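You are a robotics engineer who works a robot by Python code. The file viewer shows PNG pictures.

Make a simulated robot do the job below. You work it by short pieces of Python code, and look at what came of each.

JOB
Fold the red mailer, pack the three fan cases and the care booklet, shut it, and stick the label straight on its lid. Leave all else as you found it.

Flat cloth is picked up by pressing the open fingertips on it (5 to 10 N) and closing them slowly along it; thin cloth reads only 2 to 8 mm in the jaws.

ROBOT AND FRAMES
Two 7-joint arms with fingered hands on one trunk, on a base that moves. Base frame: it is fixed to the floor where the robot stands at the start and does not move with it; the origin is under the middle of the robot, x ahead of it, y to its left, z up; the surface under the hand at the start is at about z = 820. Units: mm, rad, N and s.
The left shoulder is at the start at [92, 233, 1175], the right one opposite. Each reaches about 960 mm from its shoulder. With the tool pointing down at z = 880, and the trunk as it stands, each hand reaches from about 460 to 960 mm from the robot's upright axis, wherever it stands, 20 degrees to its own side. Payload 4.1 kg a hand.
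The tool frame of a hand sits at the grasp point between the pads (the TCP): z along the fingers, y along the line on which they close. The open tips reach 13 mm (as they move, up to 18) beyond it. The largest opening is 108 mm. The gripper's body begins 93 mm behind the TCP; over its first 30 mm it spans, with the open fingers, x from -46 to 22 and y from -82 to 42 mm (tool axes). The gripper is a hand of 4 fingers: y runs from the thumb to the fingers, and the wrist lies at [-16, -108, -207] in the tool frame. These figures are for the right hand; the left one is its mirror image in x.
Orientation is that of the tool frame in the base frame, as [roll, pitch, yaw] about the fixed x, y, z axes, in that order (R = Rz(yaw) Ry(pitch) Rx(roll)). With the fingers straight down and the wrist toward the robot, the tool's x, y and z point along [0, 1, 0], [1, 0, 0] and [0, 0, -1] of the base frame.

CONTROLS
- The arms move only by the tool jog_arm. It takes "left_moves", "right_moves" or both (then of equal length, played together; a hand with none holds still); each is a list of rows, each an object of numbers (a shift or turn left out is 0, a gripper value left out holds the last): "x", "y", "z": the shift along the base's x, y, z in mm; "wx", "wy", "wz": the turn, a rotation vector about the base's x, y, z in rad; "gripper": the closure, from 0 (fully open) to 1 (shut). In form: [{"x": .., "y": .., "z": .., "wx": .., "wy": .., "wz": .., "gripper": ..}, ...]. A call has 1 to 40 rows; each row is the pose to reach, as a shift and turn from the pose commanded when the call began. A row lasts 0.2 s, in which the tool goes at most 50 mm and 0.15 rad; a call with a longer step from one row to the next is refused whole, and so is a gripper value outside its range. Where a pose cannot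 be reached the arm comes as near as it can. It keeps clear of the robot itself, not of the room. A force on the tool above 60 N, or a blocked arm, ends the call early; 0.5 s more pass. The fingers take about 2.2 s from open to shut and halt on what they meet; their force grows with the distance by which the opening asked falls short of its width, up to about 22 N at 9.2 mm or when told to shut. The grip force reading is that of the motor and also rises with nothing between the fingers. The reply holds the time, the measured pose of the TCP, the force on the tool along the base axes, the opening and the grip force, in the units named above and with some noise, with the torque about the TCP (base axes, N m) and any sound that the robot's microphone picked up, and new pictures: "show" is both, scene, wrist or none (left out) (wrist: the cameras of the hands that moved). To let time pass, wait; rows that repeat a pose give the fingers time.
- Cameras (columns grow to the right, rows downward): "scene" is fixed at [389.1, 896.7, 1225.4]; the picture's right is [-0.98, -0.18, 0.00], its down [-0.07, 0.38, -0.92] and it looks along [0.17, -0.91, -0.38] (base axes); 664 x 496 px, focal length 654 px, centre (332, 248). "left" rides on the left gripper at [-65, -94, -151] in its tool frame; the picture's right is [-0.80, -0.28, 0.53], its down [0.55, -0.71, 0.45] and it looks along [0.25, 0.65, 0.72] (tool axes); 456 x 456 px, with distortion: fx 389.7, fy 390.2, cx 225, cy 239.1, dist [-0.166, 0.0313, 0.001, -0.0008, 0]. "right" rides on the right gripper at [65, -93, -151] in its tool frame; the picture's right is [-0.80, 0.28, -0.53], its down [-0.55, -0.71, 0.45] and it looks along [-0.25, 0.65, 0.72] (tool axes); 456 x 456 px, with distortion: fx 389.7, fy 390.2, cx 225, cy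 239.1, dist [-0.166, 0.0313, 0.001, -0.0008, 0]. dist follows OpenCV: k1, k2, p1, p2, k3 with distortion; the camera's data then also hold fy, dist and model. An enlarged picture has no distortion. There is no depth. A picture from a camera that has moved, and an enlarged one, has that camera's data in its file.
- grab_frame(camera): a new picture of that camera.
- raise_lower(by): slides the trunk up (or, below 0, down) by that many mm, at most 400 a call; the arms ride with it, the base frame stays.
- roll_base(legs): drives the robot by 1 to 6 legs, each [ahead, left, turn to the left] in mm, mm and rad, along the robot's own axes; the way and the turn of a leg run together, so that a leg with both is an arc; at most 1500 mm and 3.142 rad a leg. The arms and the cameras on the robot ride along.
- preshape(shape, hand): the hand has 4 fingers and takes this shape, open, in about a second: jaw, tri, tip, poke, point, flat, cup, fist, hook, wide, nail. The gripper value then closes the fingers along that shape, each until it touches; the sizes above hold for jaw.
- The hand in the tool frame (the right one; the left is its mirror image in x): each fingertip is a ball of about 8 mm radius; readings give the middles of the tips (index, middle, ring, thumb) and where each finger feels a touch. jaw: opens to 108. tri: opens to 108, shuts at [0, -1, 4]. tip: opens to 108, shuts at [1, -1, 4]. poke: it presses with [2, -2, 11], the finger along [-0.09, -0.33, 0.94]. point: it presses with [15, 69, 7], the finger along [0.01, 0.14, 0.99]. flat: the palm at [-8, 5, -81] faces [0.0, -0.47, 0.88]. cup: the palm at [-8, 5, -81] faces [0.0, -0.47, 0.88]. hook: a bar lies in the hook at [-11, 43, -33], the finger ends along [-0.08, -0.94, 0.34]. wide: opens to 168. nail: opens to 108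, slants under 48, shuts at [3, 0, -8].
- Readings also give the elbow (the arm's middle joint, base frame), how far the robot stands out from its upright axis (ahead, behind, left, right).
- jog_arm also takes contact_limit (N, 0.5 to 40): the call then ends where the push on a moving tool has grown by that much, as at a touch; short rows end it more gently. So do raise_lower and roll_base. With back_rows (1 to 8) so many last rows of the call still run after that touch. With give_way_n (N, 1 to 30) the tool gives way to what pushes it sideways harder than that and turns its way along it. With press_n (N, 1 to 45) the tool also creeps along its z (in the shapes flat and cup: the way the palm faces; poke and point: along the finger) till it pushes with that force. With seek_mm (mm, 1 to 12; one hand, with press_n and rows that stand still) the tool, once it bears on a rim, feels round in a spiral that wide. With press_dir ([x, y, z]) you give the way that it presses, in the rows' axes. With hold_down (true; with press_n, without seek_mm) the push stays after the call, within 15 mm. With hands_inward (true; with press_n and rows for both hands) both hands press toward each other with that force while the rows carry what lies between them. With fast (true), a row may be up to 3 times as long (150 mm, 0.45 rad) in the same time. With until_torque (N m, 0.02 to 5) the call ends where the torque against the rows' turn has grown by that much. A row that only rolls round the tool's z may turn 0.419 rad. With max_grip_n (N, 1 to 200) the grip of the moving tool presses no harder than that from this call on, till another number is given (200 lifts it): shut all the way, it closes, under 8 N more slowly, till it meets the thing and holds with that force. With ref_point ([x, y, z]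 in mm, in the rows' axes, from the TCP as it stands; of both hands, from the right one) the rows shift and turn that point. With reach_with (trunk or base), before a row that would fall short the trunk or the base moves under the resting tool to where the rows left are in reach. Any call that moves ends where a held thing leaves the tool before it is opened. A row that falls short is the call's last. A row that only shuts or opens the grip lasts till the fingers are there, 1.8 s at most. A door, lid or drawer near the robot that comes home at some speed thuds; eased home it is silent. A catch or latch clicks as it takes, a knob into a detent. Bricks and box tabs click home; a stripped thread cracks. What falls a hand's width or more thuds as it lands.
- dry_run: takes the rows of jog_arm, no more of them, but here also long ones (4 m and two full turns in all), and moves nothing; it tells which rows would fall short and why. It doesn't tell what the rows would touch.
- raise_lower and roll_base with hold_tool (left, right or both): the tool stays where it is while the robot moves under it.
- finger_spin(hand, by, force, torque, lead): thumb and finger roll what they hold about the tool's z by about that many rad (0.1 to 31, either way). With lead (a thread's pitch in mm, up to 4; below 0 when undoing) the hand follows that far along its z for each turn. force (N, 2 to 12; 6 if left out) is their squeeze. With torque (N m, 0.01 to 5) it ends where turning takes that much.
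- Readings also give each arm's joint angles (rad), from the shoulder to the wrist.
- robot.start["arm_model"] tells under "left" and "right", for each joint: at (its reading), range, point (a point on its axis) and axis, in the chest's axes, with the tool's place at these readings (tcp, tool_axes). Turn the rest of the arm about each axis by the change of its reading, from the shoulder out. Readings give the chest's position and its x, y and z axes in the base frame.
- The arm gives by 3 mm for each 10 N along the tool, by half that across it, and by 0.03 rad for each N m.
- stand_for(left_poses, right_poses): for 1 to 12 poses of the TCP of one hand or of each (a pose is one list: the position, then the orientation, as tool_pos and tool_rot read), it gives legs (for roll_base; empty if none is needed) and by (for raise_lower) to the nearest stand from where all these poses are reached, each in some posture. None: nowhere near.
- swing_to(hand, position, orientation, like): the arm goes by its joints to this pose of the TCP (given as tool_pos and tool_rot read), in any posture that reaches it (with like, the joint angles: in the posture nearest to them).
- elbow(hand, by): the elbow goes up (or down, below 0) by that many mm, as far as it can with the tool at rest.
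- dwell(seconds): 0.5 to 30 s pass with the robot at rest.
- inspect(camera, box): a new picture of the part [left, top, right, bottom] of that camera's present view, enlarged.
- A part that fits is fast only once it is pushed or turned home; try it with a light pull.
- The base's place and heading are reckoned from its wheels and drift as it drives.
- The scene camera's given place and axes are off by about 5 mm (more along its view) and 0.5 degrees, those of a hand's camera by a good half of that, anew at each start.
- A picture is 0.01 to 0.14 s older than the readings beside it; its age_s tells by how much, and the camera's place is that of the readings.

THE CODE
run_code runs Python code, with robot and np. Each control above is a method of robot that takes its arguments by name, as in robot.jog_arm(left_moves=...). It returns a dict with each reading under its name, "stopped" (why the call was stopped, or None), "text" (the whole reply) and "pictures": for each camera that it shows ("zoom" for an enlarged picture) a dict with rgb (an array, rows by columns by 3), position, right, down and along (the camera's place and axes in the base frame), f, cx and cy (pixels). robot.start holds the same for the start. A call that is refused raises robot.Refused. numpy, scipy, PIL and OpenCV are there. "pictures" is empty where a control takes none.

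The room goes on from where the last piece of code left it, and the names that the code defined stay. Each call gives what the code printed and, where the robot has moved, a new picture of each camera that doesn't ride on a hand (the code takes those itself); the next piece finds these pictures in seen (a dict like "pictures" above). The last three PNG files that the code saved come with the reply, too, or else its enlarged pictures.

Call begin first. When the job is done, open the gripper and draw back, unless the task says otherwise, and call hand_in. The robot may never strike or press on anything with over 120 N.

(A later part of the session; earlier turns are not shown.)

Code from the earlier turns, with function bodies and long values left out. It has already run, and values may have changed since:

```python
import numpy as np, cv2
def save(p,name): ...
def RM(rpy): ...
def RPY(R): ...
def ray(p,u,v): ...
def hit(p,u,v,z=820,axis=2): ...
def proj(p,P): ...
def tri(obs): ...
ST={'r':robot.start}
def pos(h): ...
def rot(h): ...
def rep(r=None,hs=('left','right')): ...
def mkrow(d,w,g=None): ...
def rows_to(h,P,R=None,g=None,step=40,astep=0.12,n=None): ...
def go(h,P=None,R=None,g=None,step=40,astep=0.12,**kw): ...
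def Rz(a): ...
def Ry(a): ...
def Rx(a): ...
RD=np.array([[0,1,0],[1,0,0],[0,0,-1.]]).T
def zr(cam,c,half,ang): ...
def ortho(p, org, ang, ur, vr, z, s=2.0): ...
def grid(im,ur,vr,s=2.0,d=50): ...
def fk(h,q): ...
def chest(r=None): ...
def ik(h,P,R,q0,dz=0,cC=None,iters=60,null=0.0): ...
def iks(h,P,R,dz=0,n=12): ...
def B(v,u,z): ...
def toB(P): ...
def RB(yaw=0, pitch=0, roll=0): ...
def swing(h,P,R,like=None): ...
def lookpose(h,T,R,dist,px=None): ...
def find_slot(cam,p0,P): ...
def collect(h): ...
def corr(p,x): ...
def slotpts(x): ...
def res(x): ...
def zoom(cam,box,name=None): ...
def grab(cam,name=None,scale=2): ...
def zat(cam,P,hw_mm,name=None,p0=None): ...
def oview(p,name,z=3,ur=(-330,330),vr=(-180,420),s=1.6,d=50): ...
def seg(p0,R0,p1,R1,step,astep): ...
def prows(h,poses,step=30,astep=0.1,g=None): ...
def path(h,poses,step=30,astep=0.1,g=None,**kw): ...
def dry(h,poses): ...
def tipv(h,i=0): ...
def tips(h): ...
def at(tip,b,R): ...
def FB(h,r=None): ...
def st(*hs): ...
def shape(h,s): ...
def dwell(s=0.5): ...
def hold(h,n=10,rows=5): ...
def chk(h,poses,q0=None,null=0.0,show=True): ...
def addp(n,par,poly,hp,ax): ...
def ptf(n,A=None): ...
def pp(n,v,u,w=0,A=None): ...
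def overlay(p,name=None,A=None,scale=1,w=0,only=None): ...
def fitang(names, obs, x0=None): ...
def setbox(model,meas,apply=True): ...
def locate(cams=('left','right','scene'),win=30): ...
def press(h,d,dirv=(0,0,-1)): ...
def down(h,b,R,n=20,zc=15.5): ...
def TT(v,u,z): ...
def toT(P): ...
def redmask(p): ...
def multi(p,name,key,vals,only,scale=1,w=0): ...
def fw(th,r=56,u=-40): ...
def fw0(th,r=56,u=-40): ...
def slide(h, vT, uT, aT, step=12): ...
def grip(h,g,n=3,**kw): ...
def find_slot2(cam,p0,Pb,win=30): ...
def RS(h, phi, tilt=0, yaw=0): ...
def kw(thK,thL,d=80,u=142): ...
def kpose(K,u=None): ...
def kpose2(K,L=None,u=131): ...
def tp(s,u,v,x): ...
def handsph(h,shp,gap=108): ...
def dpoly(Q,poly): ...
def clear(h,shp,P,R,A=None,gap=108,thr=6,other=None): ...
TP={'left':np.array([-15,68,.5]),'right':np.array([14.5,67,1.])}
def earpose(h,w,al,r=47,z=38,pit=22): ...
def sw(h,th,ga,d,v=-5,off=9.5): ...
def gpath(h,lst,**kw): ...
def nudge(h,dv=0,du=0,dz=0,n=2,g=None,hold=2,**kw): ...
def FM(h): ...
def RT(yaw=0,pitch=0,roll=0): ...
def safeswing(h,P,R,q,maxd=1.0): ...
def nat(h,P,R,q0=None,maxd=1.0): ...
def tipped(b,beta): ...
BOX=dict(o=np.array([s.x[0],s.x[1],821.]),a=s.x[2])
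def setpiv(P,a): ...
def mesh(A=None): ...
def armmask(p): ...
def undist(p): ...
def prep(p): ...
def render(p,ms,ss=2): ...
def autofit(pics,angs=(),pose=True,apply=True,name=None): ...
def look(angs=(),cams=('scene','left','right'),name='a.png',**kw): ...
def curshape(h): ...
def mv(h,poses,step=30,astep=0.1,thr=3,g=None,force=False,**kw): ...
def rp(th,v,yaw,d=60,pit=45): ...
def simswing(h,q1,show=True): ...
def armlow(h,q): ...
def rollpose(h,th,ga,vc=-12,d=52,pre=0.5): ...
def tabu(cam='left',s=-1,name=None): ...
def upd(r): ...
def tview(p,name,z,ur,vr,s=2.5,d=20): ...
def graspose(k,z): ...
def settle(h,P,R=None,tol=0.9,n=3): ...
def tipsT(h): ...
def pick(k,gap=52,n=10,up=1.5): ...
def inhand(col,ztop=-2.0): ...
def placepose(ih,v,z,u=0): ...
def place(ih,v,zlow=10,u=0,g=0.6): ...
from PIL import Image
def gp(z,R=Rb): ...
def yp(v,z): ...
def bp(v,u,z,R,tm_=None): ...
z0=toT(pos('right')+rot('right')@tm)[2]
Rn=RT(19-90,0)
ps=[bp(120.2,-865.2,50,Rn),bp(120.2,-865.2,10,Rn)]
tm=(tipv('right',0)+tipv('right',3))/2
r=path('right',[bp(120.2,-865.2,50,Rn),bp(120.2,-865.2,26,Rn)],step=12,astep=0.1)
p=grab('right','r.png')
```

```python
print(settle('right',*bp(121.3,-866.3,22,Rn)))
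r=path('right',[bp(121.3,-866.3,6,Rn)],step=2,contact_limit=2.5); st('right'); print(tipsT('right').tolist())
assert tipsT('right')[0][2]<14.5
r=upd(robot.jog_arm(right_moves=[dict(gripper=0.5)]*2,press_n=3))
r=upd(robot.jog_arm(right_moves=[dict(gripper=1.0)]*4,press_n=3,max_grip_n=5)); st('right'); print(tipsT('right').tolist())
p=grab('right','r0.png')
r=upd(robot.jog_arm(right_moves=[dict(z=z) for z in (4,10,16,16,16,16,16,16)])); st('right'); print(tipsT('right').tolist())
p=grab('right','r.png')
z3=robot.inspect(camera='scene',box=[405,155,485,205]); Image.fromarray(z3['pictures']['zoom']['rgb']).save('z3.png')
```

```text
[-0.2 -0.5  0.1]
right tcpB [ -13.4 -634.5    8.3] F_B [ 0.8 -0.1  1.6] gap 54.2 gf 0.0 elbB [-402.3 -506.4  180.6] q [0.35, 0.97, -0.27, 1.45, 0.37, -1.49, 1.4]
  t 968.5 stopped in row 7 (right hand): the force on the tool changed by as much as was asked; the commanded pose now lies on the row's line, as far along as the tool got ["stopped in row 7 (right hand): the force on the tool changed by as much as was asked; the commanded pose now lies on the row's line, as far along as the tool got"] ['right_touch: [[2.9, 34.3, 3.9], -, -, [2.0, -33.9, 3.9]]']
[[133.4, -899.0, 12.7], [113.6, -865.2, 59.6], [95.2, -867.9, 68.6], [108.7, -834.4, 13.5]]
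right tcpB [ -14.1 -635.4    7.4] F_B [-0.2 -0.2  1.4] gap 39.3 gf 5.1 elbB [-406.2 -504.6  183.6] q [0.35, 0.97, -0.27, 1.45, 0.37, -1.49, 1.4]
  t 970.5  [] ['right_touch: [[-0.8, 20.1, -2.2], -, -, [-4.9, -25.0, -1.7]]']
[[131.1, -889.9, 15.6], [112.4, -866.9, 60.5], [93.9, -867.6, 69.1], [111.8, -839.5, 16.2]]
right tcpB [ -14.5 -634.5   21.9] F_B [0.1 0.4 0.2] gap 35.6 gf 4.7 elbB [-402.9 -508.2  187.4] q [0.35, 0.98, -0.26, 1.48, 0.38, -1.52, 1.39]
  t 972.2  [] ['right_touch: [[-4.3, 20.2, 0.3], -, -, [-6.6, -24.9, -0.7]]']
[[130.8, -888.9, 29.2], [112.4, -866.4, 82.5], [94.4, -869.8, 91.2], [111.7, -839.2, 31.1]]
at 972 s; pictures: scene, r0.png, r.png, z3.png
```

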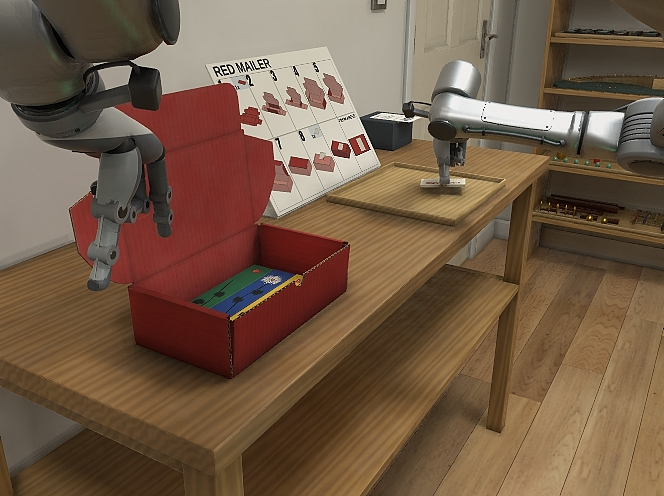

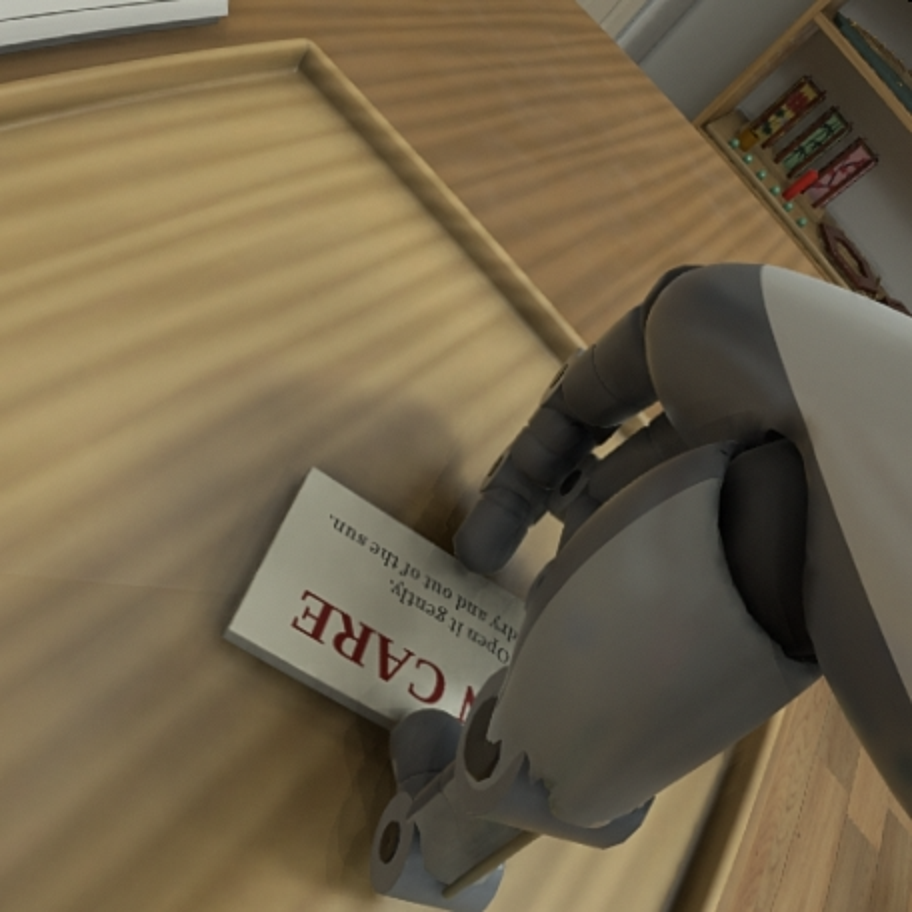

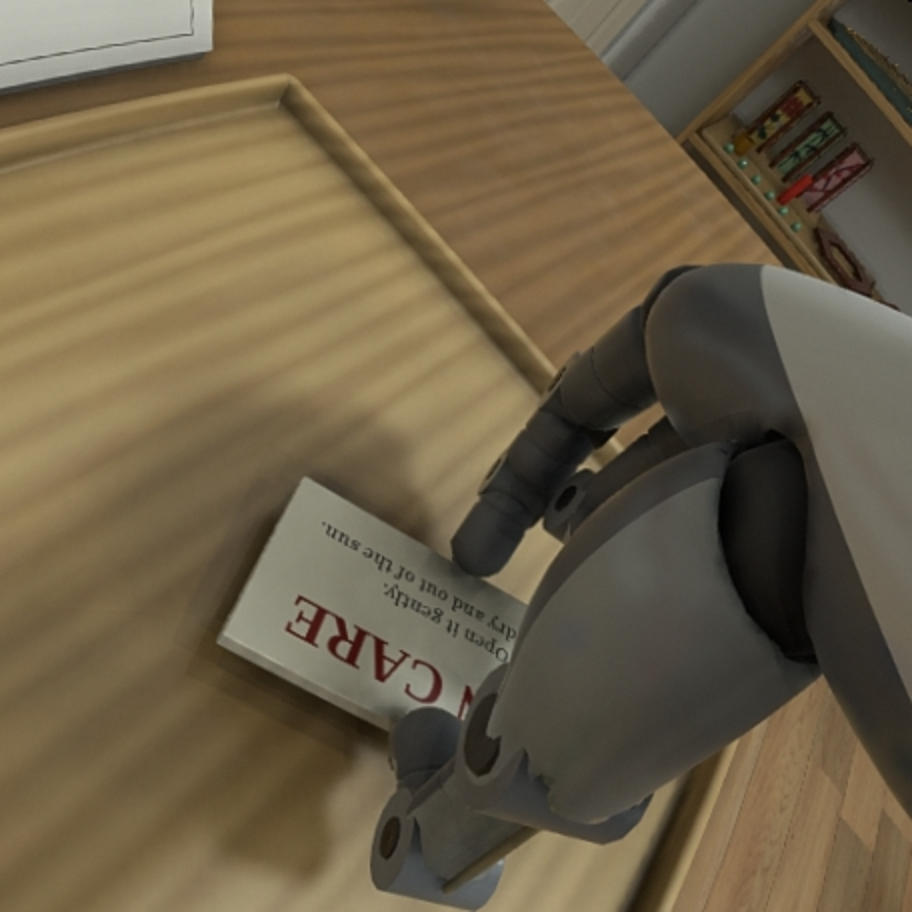

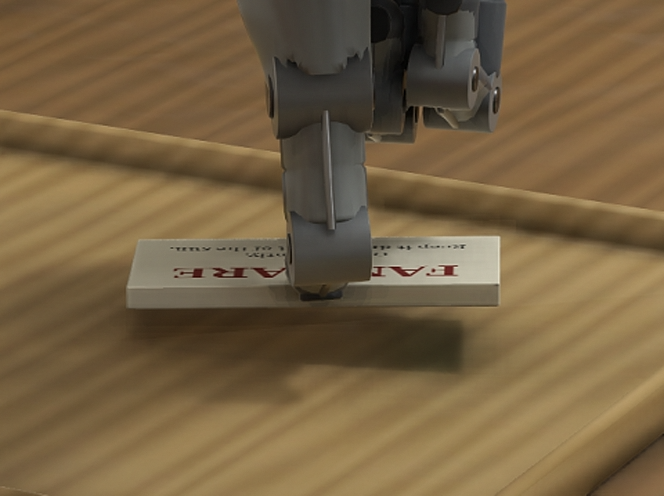

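```python
tm=(tipv('right',0)+tipv('right',3))/2
r=path('right',[bp(125,-830,30,RT(0,0))],step=10,astep=0.1); st('right')
r=upd(robot.dwell(seconds=5)); st('right')
p=grab('right','r.png')
z3=robot.inspect(camera='scene',box=[395,155,475,205]); Image.fromarray(z3['pictures']['zoom']['rgb']).save('z3.png')
```

```text
right tcpB [  -9.  -597.9   21.8] F_B [-0.5  0.2  0.5] gap 35.6 gf 5.2 elbB [-459.5 -554.9  253.3] q [0.22, 1.23, -0.26, 1.53, 1.17, -0.87, 0.14]
  t 975.2  [] ['right_touch: [[-4.4, 19.7, 0.1], -, -, [-7.1, -24.9, -2.2]]']
right tcpB [  -9.3 -598.1   21.7] F_B [-0.5  0.4 -0.2] gap 35.6 gf 4.7 elbB [-459.5 -554.9  253.3] q [0.22, 1.23, -0.26, 1.53, 1.17, -0.87, 0.14]
  t 980.2  [] ['right_touch: [[-3.7, 20.5, 0.0], -, -, [-6.9, -25.0, -0.8]]']
at 980 s; pictures: scene, r.png, z3.png
```

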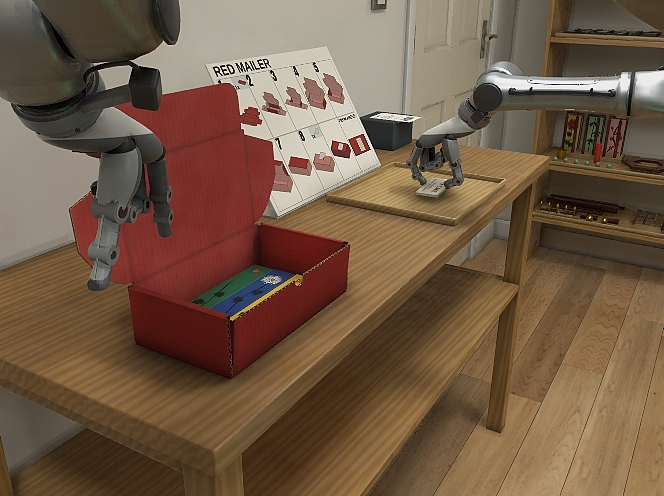

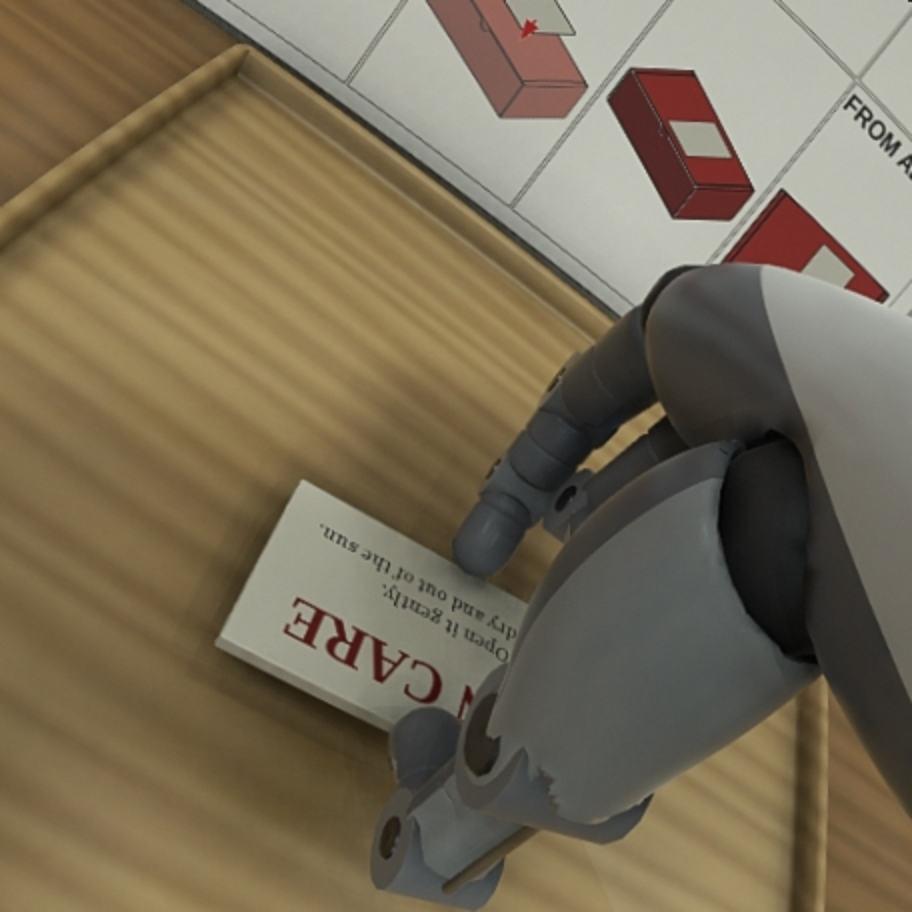

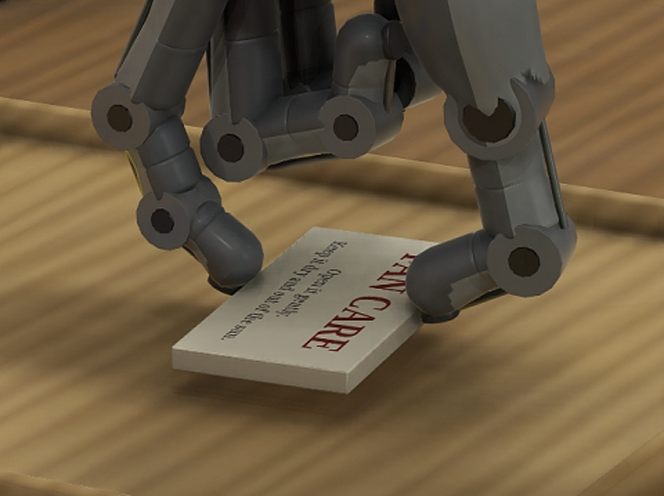

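```python
R0=RB(0,0)
def bb(v,u,z,R=None): 
    R=R0 if R is None else R; return (B(v,u,z)-R@tm,R)
ps=[bp(125,-830,50,RT(0,0)),bp(120,-640,55,RT(0,0)),bb(-15,-270,110),bb(-10,-180,118),bb(0,0,118)]
for P,R in ps: print(clear('right','tip',P,R,None,70,10))
r=mv('right',ps,step=18); st('right')
print(settle('right',*bb(0,0,110)))
p=grab('right','r.png'); p=grab('left','l.png'); print(clear('right','tip',*bb(0,0,27),None,70,12))
```

```text
right tcpB [  2.9  -0.4 111.1] F_B [-0.1 -0.1 -0.1] gap 35.8 gf 5.2 elbB [-224.8 -297.5  164.2] q [0.85, 0.44, -0.89, 2.03, 0.39, -1.83, 1.21]
  t 989.3  [] ['right_touch: [[-4.1, 20.8, -0.3], -, -, [-6.2, -23.6, -1.7]]']
[ 0.6 -0.6  0.1]
base:i2=4 base:t2=5 K:i0=6 K:i1=6 K:i2=9 lid:i0=11 lid:i1=11 TABLE:i2=7
at 991 s; pictures: scene, r.png, l.png
```

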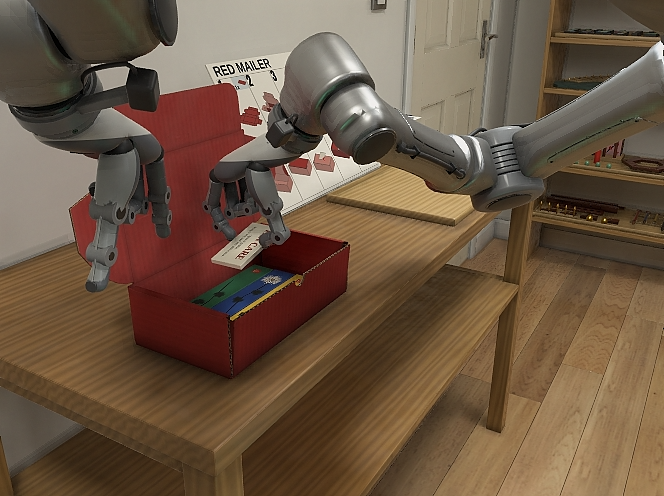

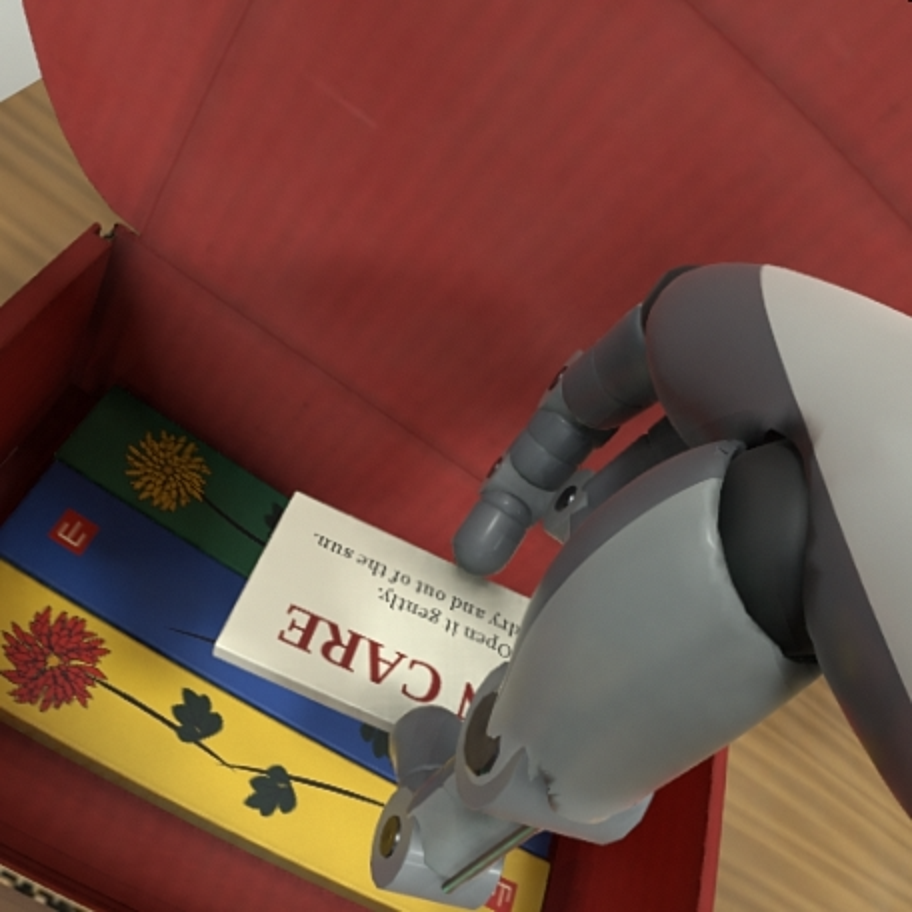

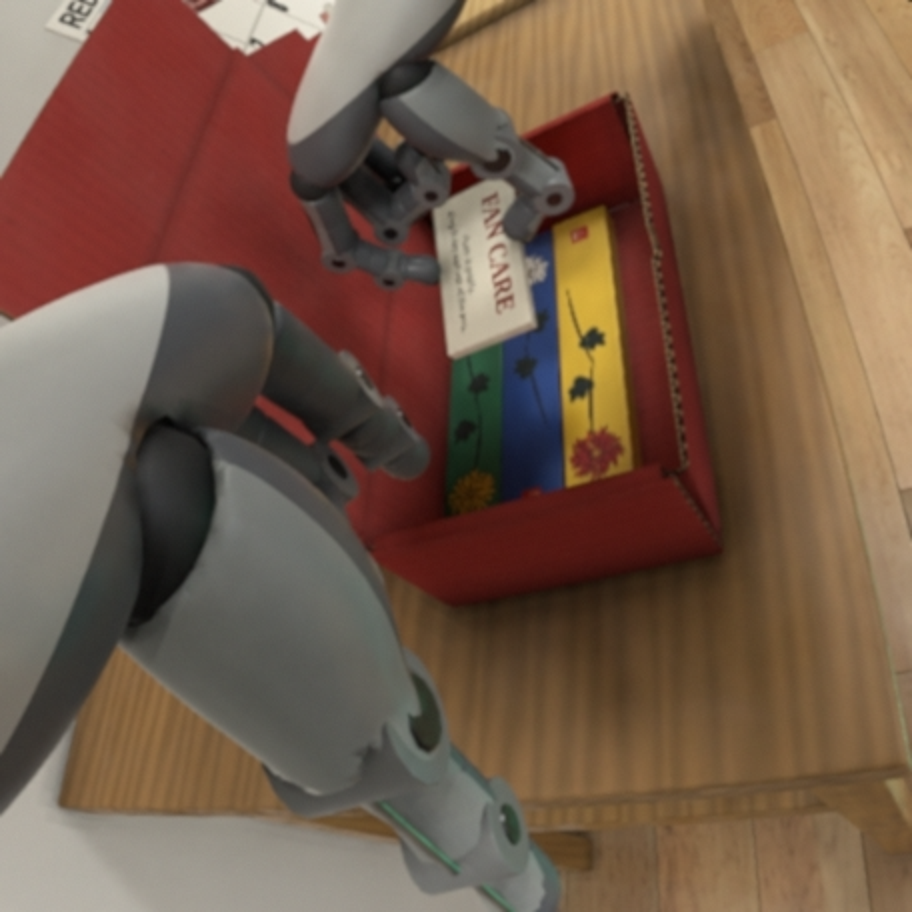

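```python
r=path('right',[bb(-2,0,45)],step=6,contact_limit=2.5); st('right')
assert not r['stopped']
r=path('right',[bb(-2,0,22)],step=2,contact_limit=2); st('right'); print(tips('right').round(1).tolist())
assert tips('right')[0][2]<34
p=grab('right','r0.png')
r=grip('right',0.52,3); print(r['right_finger_gap'])
r=upd(robot.jog_arm(right_moves=[dict(z=z) for z in (5,15,30,55,85,115)]))
st('right'); p=grab('right','r.png');  p=grab('left','l.png')
```

```text
right tcpB [-0.2 -1.  36.3] F_B [-0.2 -0.1 -0.2] gap 36.2 gf 4.8 elbB [-249.7 -302.7  132.4] q [0.75, 0.44, -0.98, 1.96, 0.27, -1.68, 1.24]
  t 994.2  [] ['right_touch: [[-4.3, 20.8, 0.4], -, -, [-5.3, -24.3, -1.1]]']
right tcpB [-0.8 -0.4 23.9] F_B [ 0.5 -0.1  0.4] gap 35.7 gf 4.7 elbB [-258.  -306.9  125.6] q [0.74, 0.43, -1.0, 1.94, 0.25, -1.65, 1.24]
  t 996.5 stopped in row 9 (right hand): the force on the tool changed by as much as was asked; the commanded pose now lies on the row's line, as far along as the tool got ["stopped in row 9 (right hand): the force on the tool changed by as much as was asked; the commanded pose now lies on the row's line, as far along as the tool got"] ['right_touch: [[-3.2, 21.0, 0.3], -, -, [-5.7, -25.0, -1.2]]']
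[[23.5, 0.7, 31.0], [-3.5, -9.3, 84.5], [-6.3, -27.5, 93.1], [-29.7, -0.8, 33.3]]
53.1
right tcpB [  0.9  -1.3 139.2] F_B [0.4 1.1 0. ] gap 53.1 gf 0.0 elbB [-217.3 -292.5  176. ] q [0.88, 0.43, -0.85, 2.06, 0.42, -1.89, 1.21]
  t 999.6  [] []
at 1000 s; pictures: scene, r0.png, r.png, l.png
```

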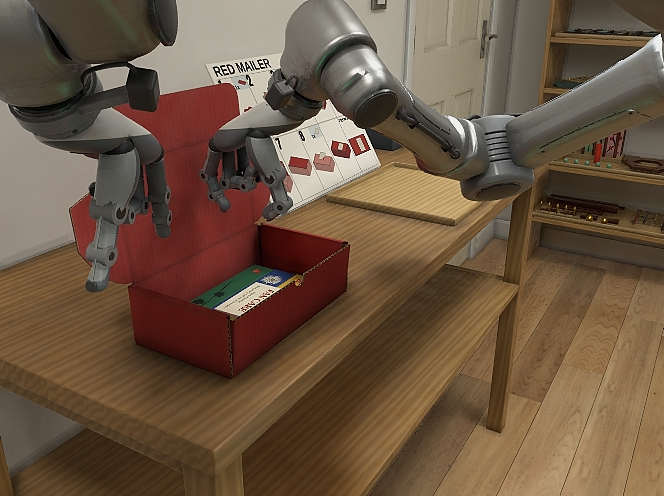

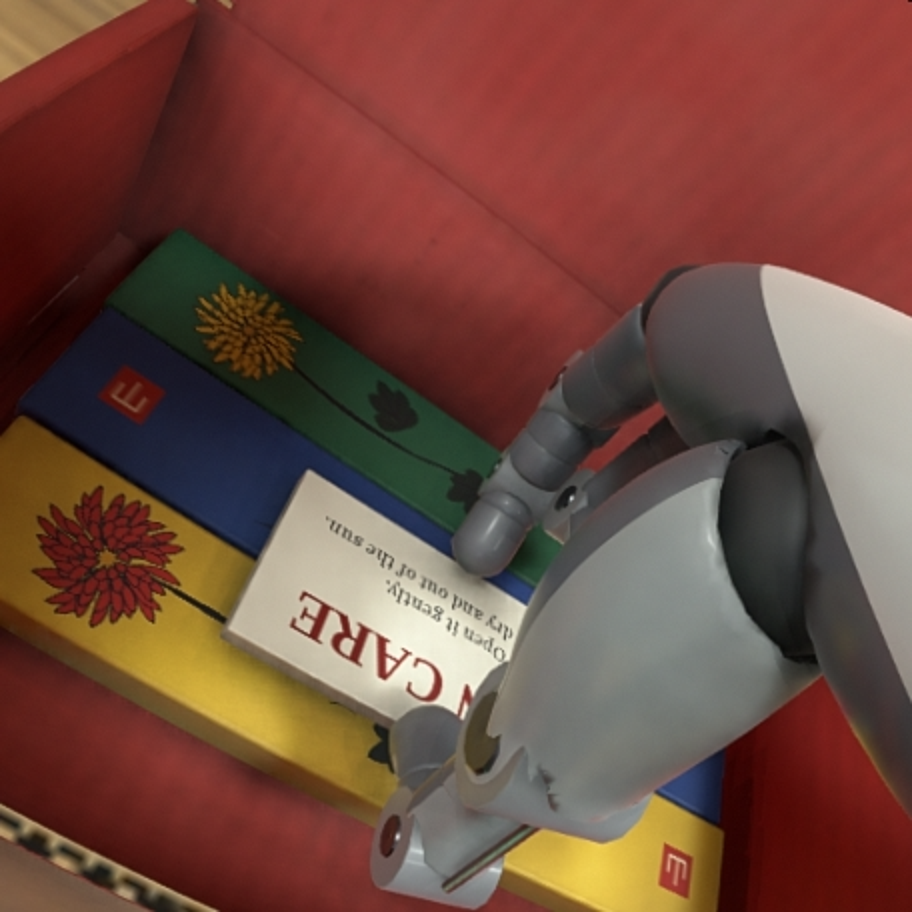

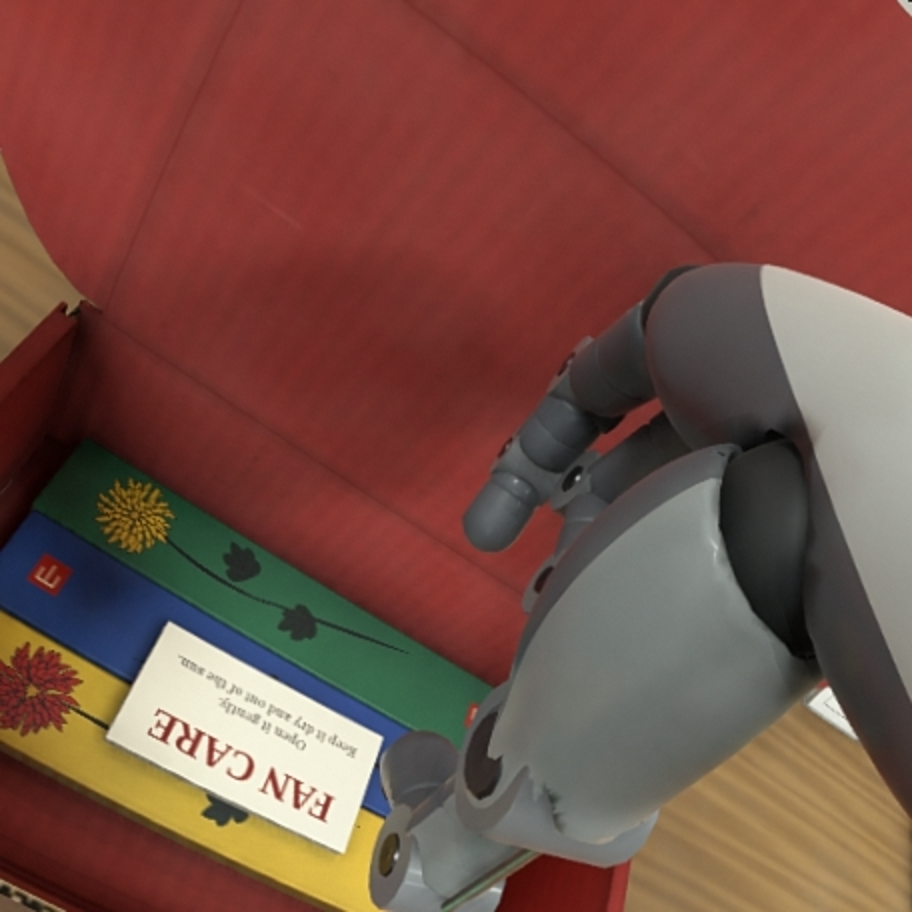

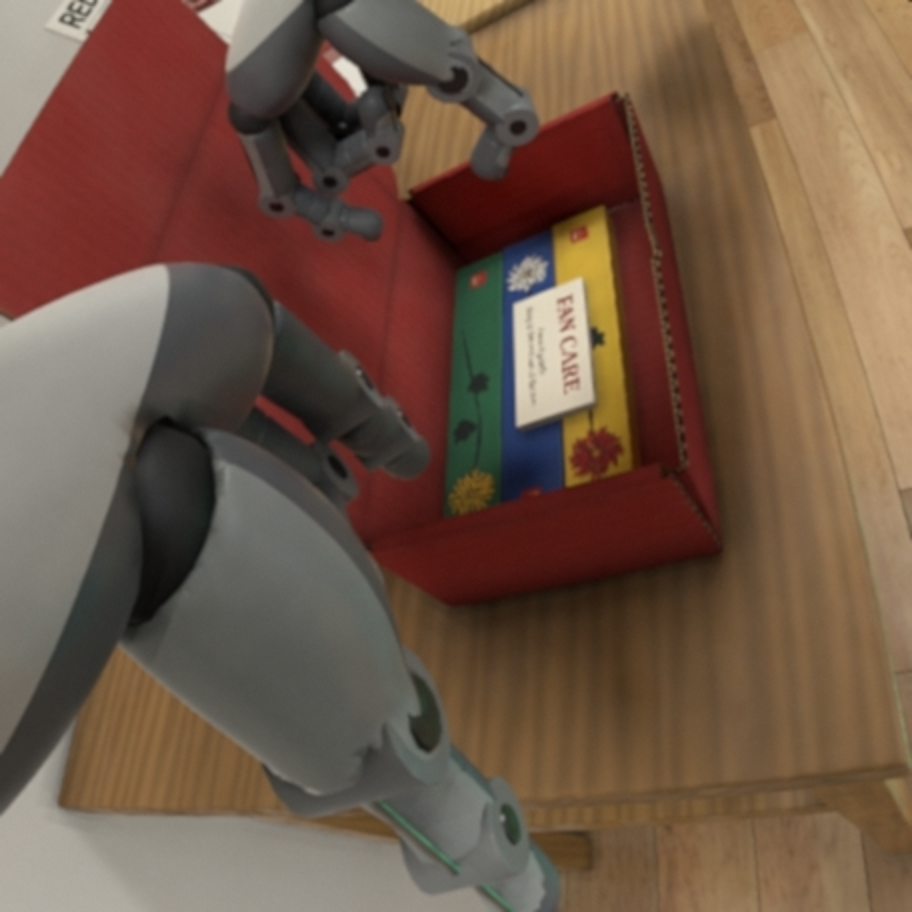

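```python
r=path('right',[(B(-30,-60,165),RB(0,0))],step=25)
r=shape('right','point'); print(r['right_fingertips'],TP)
for yaw,pit,lean in ((90,0,0),(90,0,6),(75,0,5),(90,10,5)):
    R=Rz(BOX['a'])@Ry(lean)@Rz(yaw)@Ry(-pit)@RD
    print(yaw,pit,lean,clear('right','point',*at(TP['right'],(-54,0,11),R),None,100,14))
    chk('right',[at(TP['right'],(-54,0,130),R),at(TP['right'],(-54,0,11),R)])
def flap_tip(side,th,a=48,s=68,A=None,off=9.5):
    n='dL' if side>0 else 'dR'; A={**(A or {}),n:th}
    return pp(n,145.2+s,side*(117+a),-off,A)
print([flap_tip(1,t).round(0).tolist() for t in (0,30,60,90,130)])
```

```text
[[14.8, 67.6, -0.3], [-11.4, -7.5, -59.5], [-26.5, -9.8, -65.4], [12.5, 37.0, -30.4]] {'left': array([-15. ,  68. ,   0.5]), 'right': array([14.5, 67. ,  1. ])}
90 0 0 base:i2=0 F:i2=8 F:i1=8 F:i0=10 TABLE:i2=4
  [1.0, 0.92, -0.86, 1.99, 1.65, -1.18, -0.44] err 0.1 m 0.52 elb [-240.  -439.   294.5] wr [ -23.3 -175.3  337.9]
  [0.85, 0.84, -0.97, 1.89, 1.49, -1.06, -0.56] err 0.0 m 0.62 elb [-257.1 -427.2  233.2] wr [ -23.3 -175.3  218.9]
90 0 6 base:i2=1 F:i2=9 F:i1=10 sR:t0=14 iR:t0=13 TABLE:i2=4
  [1.0, 0.87, -0.83, 1.91, 1.73, -1.27, -0.45] err 0.1 m 0.61 elb [-232.2 -426.1  285.9] wr [  -1.8 -175.3  333.6]
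  [0.86, 0.79, -0.92, 1.8, 1.59, -1.16, -0.58] err 0.0 m 0.71 elb [-249.7 -413.5  226.1] wr [  -1.8 -175.2  214.6]
75 0 5 base:i2=1 F:t1=6 F:t0=6 F:t2=8 sR:t0=14 iR:t0=13 TABLE:i2=4
  [0.92, 0.93, -0.81, 2.09, 1.49, -1.2, -0.08] err 0.1 m 0.42 elb [-254.9 -447.4  275.1] wr [ -51.5 -177.3  338.5]
  [0.77, 0.84, -0.92, 1.99, 1.32, -1.07, -0.2] err 0.0 m 0.53 elb [-277.7 -436.2  213.5] wr [ -51.5 -177.2  219.5]
90 10 5 base:i2=1 F:i2=9 F:i1=9 F:i0=14 eFR:t0=-2 oR:t0=-3 sR:t0=-7 sR:palm0=12 iR:t0=-8 iR:t1=11 iR:palm0=13 TABLE:i2=4
  [0.94, 0.94, -0.84, 1.91, 1.84, -1.08, -0.59] err 0.0 m 0.61 elb [-253.3 -449.2  283.2] wr [  -8.3 -208.7  301. ]
  [0.81, 0.84, -0.93, 1.78, 1.74, -0.99, -0.75] err 0.0 m 0.73 elb [-266.8 -431.7  223.7] wr [  -8.3 -208.7  182. ]
[[92.0, 165.0, 142.0], [67.0, 163.0, 144.0], [46.0, 149.0, 146.0], [35.0, 126.0, 147.0], [40.0, 93.0, 146.0]]
at 1002 s; pictures: scene
```

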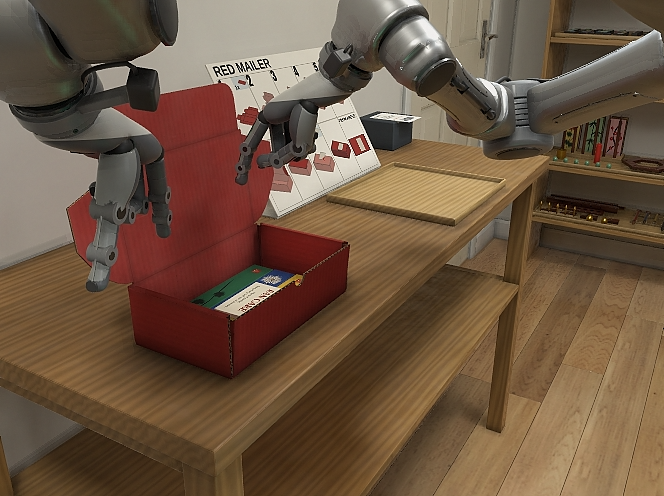

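```python
RH=Rz(BOX['a'])@Ry(3)@Rz(90)@Ry(3)@RD
TP['right']=tipv('right',0)
r=mv('right',[(B(-45,-75,165),RB(45,0)),at(TP['right'],(-55,0,150),RH),at(TP['right'],(-55,0,95),RH)],step=25); st('right')
print(settle('right',*at(TP['right'],(-55,0,95),RH)))
r=path('right',[at(TP['right'],(-55,0,30),RH)],step=6,contact_limit=2.5); assert not r['stopped']
print(settle('right',*at(TP['right'],(-55,0,30),RH)))
r=path('right',[at(TP['right'],(-55,0,4),RH)],step=2,contact_limit=2.5); st('right'); print(tips('right').round(1).tolist())
assert tips('right')[0][2]<14
r=press('right',4); print(FM('right'),tips('right')[0])
p=grab('right','r.png')
```

```text
right tcpB [-40.9 -65.   97.1] F_B [-0.6  0.2 -0.1] gap 0.3 gf 0.0 elbB [-238.2 -424.9  255.4] q [0.92, 0.83, -0.81, 1.95, 1.57, -1.3, -0.42]
  t 1007.2  [] []
[-0.6  0.   0.2]
[-0.1  0.2  1.3]
right tcpB [-39.6 -67.6  11.1] F_B [ 1.2 -0.3  0. ] gap 103.7 gf 0.1 elbB [-256.3 -412.9  213.3] q [0.82, 0.77, -0.88, 1.86, 1.46, -1.22, -0.53]
  t 1016.5 stopped in row 13 (right hand): the force on the tool changed by as much as was asked; the commanded pose now lies on the row's line, as far along as the tool got ["stopped in row 13 (right hand): the force on the tool changed by as much as was asked; the commanded pose now lies on the row's line, as far along as the tool got"] ['right_touch: [[13.7, 68.1, 6.4], -, -, -]']
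[[-55.2, 0.7, 9.4], [-25.9, -71.9, 72.2], [-9.3, -73.9, 78.0], [-50.2, -31.9, 39.1]]
[ 1.4 -3.3  7.8] [-56.3  -0.8   7.6]
at 1018 s; pictures: scene, r.png
```

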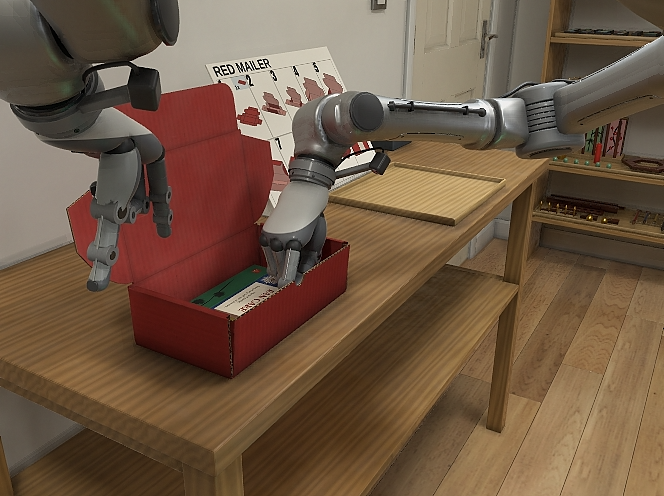

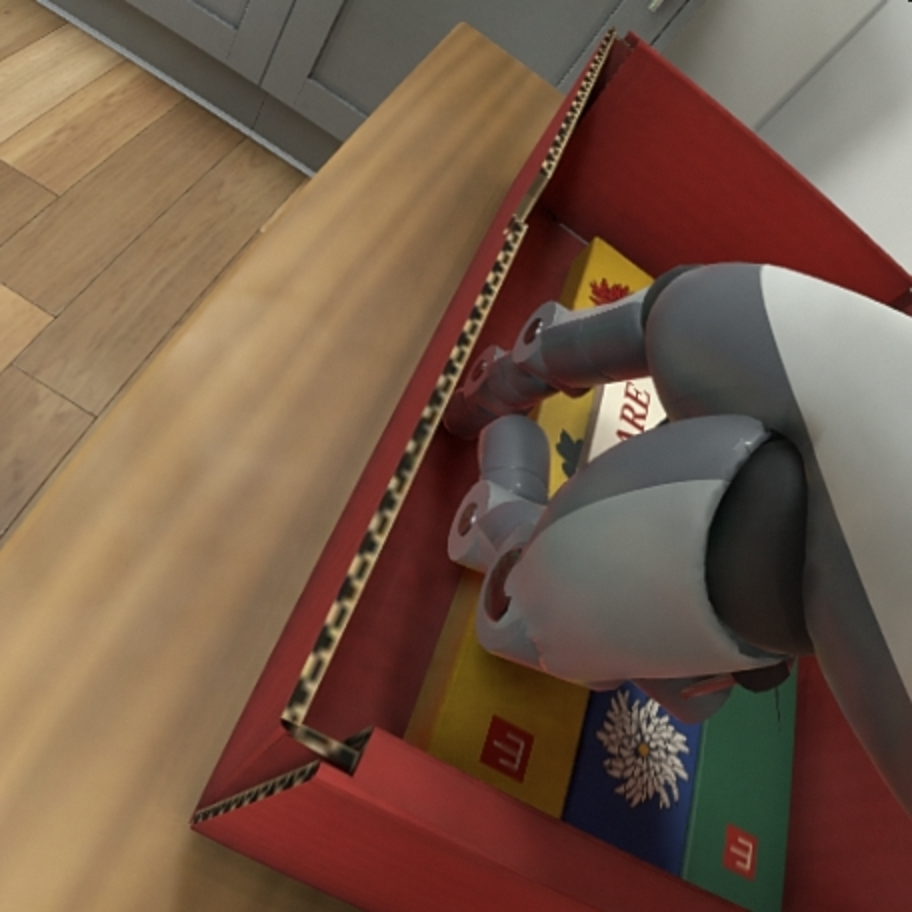

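```python
r=nudge('right',du=-1,dz=-1.5,n=2,hold=3); print(FM('right'),tips('right')[0])
r=shape('left','point'); TP['left']=tipv('left',0); print(TP['left'])
r=upd(robot.elbow(hand='left',by=-200)); st('left')
RL=RS('left',90,15)
ps=[(B(-20,300,190),RB(-68,0)),at(TP['left'],(60,260,170),RS('left',45,45)),at(TP['left'],(108,230,145),RL),at(TP['left'],(108,165,143),RL)]
pl=[]; pp_,RR=pos('left'),rot('left')
for P,R in ps:
    pl+=seg(pp_,RR,np.array(P),R,40,0.25); pp_,RR=P,R
chk('left',pl); print(dry('left',ps))
for P,R in pl: print(clear('left','point',P,R,None,100,15),end='|')
```

```text
[ 1.  -3.  10.2] [-56.4  -0.1   8.3]
[-14.4  65.6   1.5]
left tcpB [-47.5 216.2 175.7] F_B [0.1 0.9 0. ] gap 0.0 gf 0.1 elbB [-296.7  586.6  355. ] q [0.98, 1.22, -0.87, 2.2, 1.54, -1.01, -0.03]
  t 1022.3  [] ['right_touch: [[12.3, 72.8, 4.2], -, -, -]']
  [0.97, 1.26, -0.85, 2.15, 1.62, -1.02, -0.13] err 0.0 m 0.37 elb [-305.3  595.7  363. ] wr [-64.6 351.1 387. ]
  [0.97, 1.29, -0.83, 2.09, 1.7, -1.03, -0.22] err 0.0 m 0.42 elb [-315.3  602.7  370.6] wr [-55.  378.8 391.9]
  [0.96, 1.32, -0.81, 2.03, 1.77, -1.05, -0.32] err 0.0 m 0.48 elb [-323.5  607.9  376.9] wr [-45.5 406.5 396.9]
  [0.96, 1.33, -0.83, 2.04, 1.72, -1.0, -0.07] err 0.0 m 0.47 elb [-324.8  608.7  377.3] wr [-47.9 405.2 393.8]
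  [0.96, 1.33, -0.85, 2.06, 1.65, -0.96, 0.2] err 0.0 m 0.45 elb [-326.2  609.5  377.6] wr [-51.8 402.4 391. ]
  [0.95, 1.33, -0.87, 2.08, 1.56, -0.93, 0.49] err 0.0 m 0.43 elb [-327.3  610.1  377.3] wr [-56.7 398.1 388.5]
  [0.95, 1.33, -0.89, 2.11, 1.48, -0.93, 0.77] err 0.0 m 0.41 elb [-327.7  610.3  375.9] wr [-62.2 391.9 386.6]
  [0.95, 1.33, -0.9, 2.13, 1.39, -0.95, 1.07] err 0.0 m 0.38 elb [-327.   609.8  373.2] wr [-67.9 383.9 385.4]
  [0.94, 1.32, -0.9, 2.15, 1.31, -0.98, 1.35] err 0.0 m 0.36 elb [-324.7  608.3  369.5] wr [-73.4 374.1 385. ]
  [0.94, 1.3, -0.9, 2.18, 1.26, -1.04, 1.63] err 0.0 m 0.34 elb [-320.7  605.6  364.9] wr [-78.3 362.7 385.5]
  [0.94, 1.28, -0.9, 2.19, 1.22, -1.11, 1.9] err 0.0 m 0.32 elb [-314.6  601.5  360. ] wr [-82.1 349.8 386.8]
  [0.95, 1.25, -0.9, 2.21, 1.2, -1.19, 2.16] err 0.0 m 0.3 elb [-306.6  595.9  355.1] wr [-84.6 335.8 389. ]
  [0.78, 1.27, -0.86, 2.2, 1.05, -0.9, 2.04] err 0.1 m 0.32 elb [-336.4  609.9  327.3] wr [-93.8 367.5 341.3]
  [0.64, 1.25, -0.84, 2.13, 0.96, -0.59, 1.9] err 0.3 m 0.39 elb [-358.1  614.7  297.4] wr [-94.  396.1 287.6]
  [0.59, 1.22, -0.89, 2.02, 1.01, -0.26, 1.68] err 0.0 m 0.49 elb [-364.4  612.8  280. ] wr [-84.7 420.7 229.4]
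  [0.85, 1.25, -1.35, 1.87, 1.13, 0.27, 1.53] err 0.2 m 0.64 elb [-327.   603.3  320.6] wr [-65.9 439.2 169.4]
  [0.73, 1.17, -1.14, 1.91, 1.25, 0.1, 1.35] err 0.1 m 0.61 elb [-330.1  595.   281.8] wr [-65.8 406.8 168.3]
  [0.54, 1.0, -0.81, 1.92, 1.21, -0.17, 1.26] err 0.0 m 0.59 elb [-345.8  569.7  206. ] wr [-65.8 374.3 167.3]
every row is in reach
left fingertips at the last pose, as now bent (base frame): [[789.0, 294.0, 964.0], [746.0, 382.0, 956.0], [747.0, 394.0, 942.0], [772.0, 333.0, 969.0]]
|||||||||||||||||dL:t2=7 dL:i1=14 dL:i2=14|
at 1022 s; pictures: scene
```

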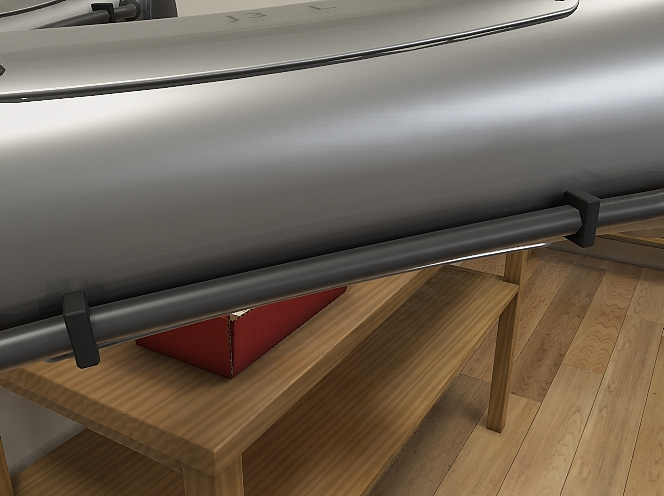

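```python
def plan(h,ps,shp='point',A=None,thr=12,q0=None,step=40,astep=0.25,show=True):
    pl=[]; pp_,RR=pos(h),rot(h)
    for P,R in ps:
        pl+=seg(pp_,RR,np.array(P),R,step,astep); pp_,RR=np.array(P),R
    q=np.array(q0 if q0 is not None else ST['r'][h+'_joint angles']); o='right' if h=='left' else 'left'
    for P,R in pl:
        q,e,m,pts=ik(h,P,R,q,null=0.0)
        if show: print(' ',toB(P).round(0).tolist(),np.round(q,2).tolist(),'e',round(e,1),'m',round(m,2),'low',armlow(h,q),clear(h,shp,P,R,A,ST['r'][h+'_finger_gap'] if shp!='point' else 100,thr,other=(o,curshape(o),pos(o),rot(o),ST['r'][o+'_finger_gap'])))
    print(dry(h,ps).split('\n')[0]); return q
RL=RB(-90,35)
ps=[(B(0,290,190),RB(-75,10)),at(TP['left'],(108,230,150),RL),at(TP['left'],(108,165,143),RL)]
q=plan('left',ps)
for th in (0,30,60,90,110,130,140):
    b=flap_tip(1,th); print(th,b.round(0),clear('left','point',*at(TP['left'],b,RL),{'dL':th},100,14,other=('right','point',pos('right'),rot('right'),100)))
    q=chk('left',[at(TP['left'],b,RL)],q)
```

```text
[-32.0, 241.0, 180.0] [0.95, 1.25, -0.83, 2.11, 1.68, -0.98, -0.22] e 0.1 m 0.4 low (343, 819) 
  [-16.0, 265.0, 185.0] [0.93, 1.27, -0.78, 2.01, 1.83, -0.98, -0.42] e 0.0 m 0.5 low (354, 850) 
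  [0.0, 290.0, 190.0] [0.9, 1.27, -0.73, 1.9, 1.97, -1.01, -0.62] e 0.0 m 0.61 low (367, 883) 
  [31.0, 289.0, 171.0] [0.88, 1.17, -0.69, 1.71, 2.08, -1.07, -0.84] e 0.1 m 0.78 low (346, 893) 
  [61.0, 287.0, 152.0] [0.88, 1.05, -0.65, 1.47, 2.18, -1.17, -1.05] e 0.1 m 0.69 low (324, 903) 
  [92.0, 286.0, 133.0] [0.92, 0.91, -0.61, 1.18, 2.24, -1.32, -1.26] e 0.3 m 0.62 low (304, 911) 
  [122.0, 285.0, 114.0] [1.04, 0.73, -0.56, 0.73, 2.25, -1.55, -1.5] e 0.1 m 0.46 low (283, 887) 
  [122.0, 252.0, 110.0] [1.01, 0.72, -0.58, 0.83, 2.25, -1.47, -1.46] e 0.1 m 0.54 low (257, 882) 
  [122.0, 220.0, 107.0] [1.0, 0.7, -0.6, 0.9, 2.24, -1.4, -1.42] e 0.0 m 0.61 low (232, 853) dL:i1=11 dL:i2=11
every row is in reach
0 [ 92. 165. 142.] dL:i1=-5 dL:i2=-5 dL:i0=6
  [0.95, 0.74, -0.6, 1.03, 2.26, -1.35, -1.38] err 0.0 m 0.6 elb [-214.6  470.4  254.3] wr [122.7 426.9 212.8]
30 [ 67. 163. 144.] dL:i2=-1 dL:i1=1
  [0.88, 0.81, -0.61, 1.2, 2.28, -1.27, -1.33] err 0.1 m 0.59 elb [-236.1  496.1  247.1] wr [ 97.5 425.3 214.9]
60 [ 46. 149. 146.] dL:i2=-2 dL:i1=6
  [0.84, 0.84, -0.62, 1.34, 2.28, -1.19, -1.28] err 0.0 m 0.58 elb [-250.3  510.4  242.3] wr [ 76.6 411.2 216.7]
90 [ 35. 126. 147.] dL:i2=-1 dL:i1=8
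  [0.83, 0.85, -0.64, 1.42, 2.26, -1.13, -1.23] err 0.0 m 0.6 elb [-253.5  512.   239. ] wr [ 65.5 388.5 217.6]
110 [ 34. 110. 147.] dL:i2=-1 dL:i1=8
  [0.83, 0.83, -0.65, 1.44, 2.24, -1.09, -1.21] err 0.0 m 0.62 elb [-249.4  506.2  237.3] wr [ 65.1 371.5 217.6]
130 [ 40.  93. 146.] dL:i2=-1 dL:i1=7
  [0.85, 0.8, -0.67, 1.43, 2.23, -1.08, -1.2] err 0.0 m 0.63 elb [-241.5  495.8  236.3] wr [ 70.6 355.4 217.2]
140 [ 45.  86. 146.] lid:r1=9 lid:r0=9 lid:m1=13 dL:i2=-0 dL:i1=6 dL:r1=9
  [0.87, 0.78, -0.68, 1.41, 2.22, -1.08, -1.2] err 0.2 m 0.64 elb [-236.6  489.3  236.1] wr [ 75.2 348.2 216.8]
at 1022 s; pictures: scene
```

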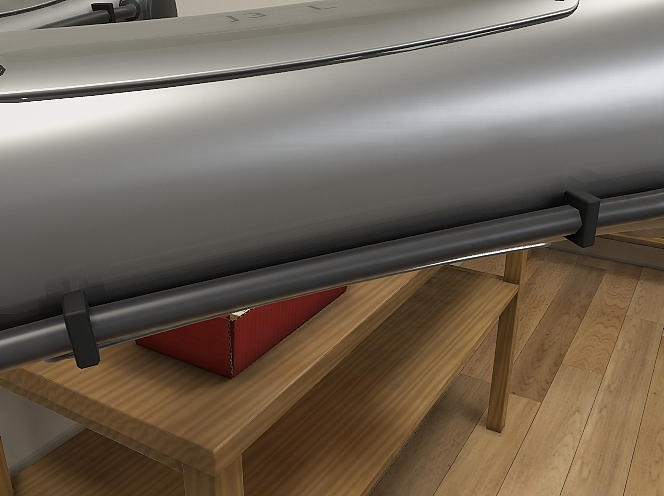

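```python
ps=[(B(0,290,190),RB(-75,10)),at(TP['left'],(108,230,150),RL),at(TP['left'],(106,163,143),RL)]
r=mv('left',ps,step=25,astep=0.1); st('left'); print(settle('left',*ps[-1])); print(FM('right'),tips('left')[0])
print(look(('lid','dL'),('scene','left','right'),apply=False))
```

```text
left tcpB [120.  217.7 108.4] F_B [ 0.3 -0.1  0.8] gap 0.0 gf 0.0 elbB [-204.5  460.4  255.4] q [0.97, 0.71, -0.56, 0.97, 2.22, -1.39, -1.38]
  t 1025.2  [] ['right_touch: [[12.7, 74.2, 4.8], -, -, -]']
[-2.3 -0.5 -0.3]
None [108.2 166.5 140.1]
fit dv,du [1.1 2.4] rot 0.34 {'lid': -2.0, 'dL': 2.0} rms 0.237
{'lid': np.float64(-2.0156780977778563), 'dL': np.float64(1.9523813140371566)}
at 1028 s; pictures: scene, a.png
```

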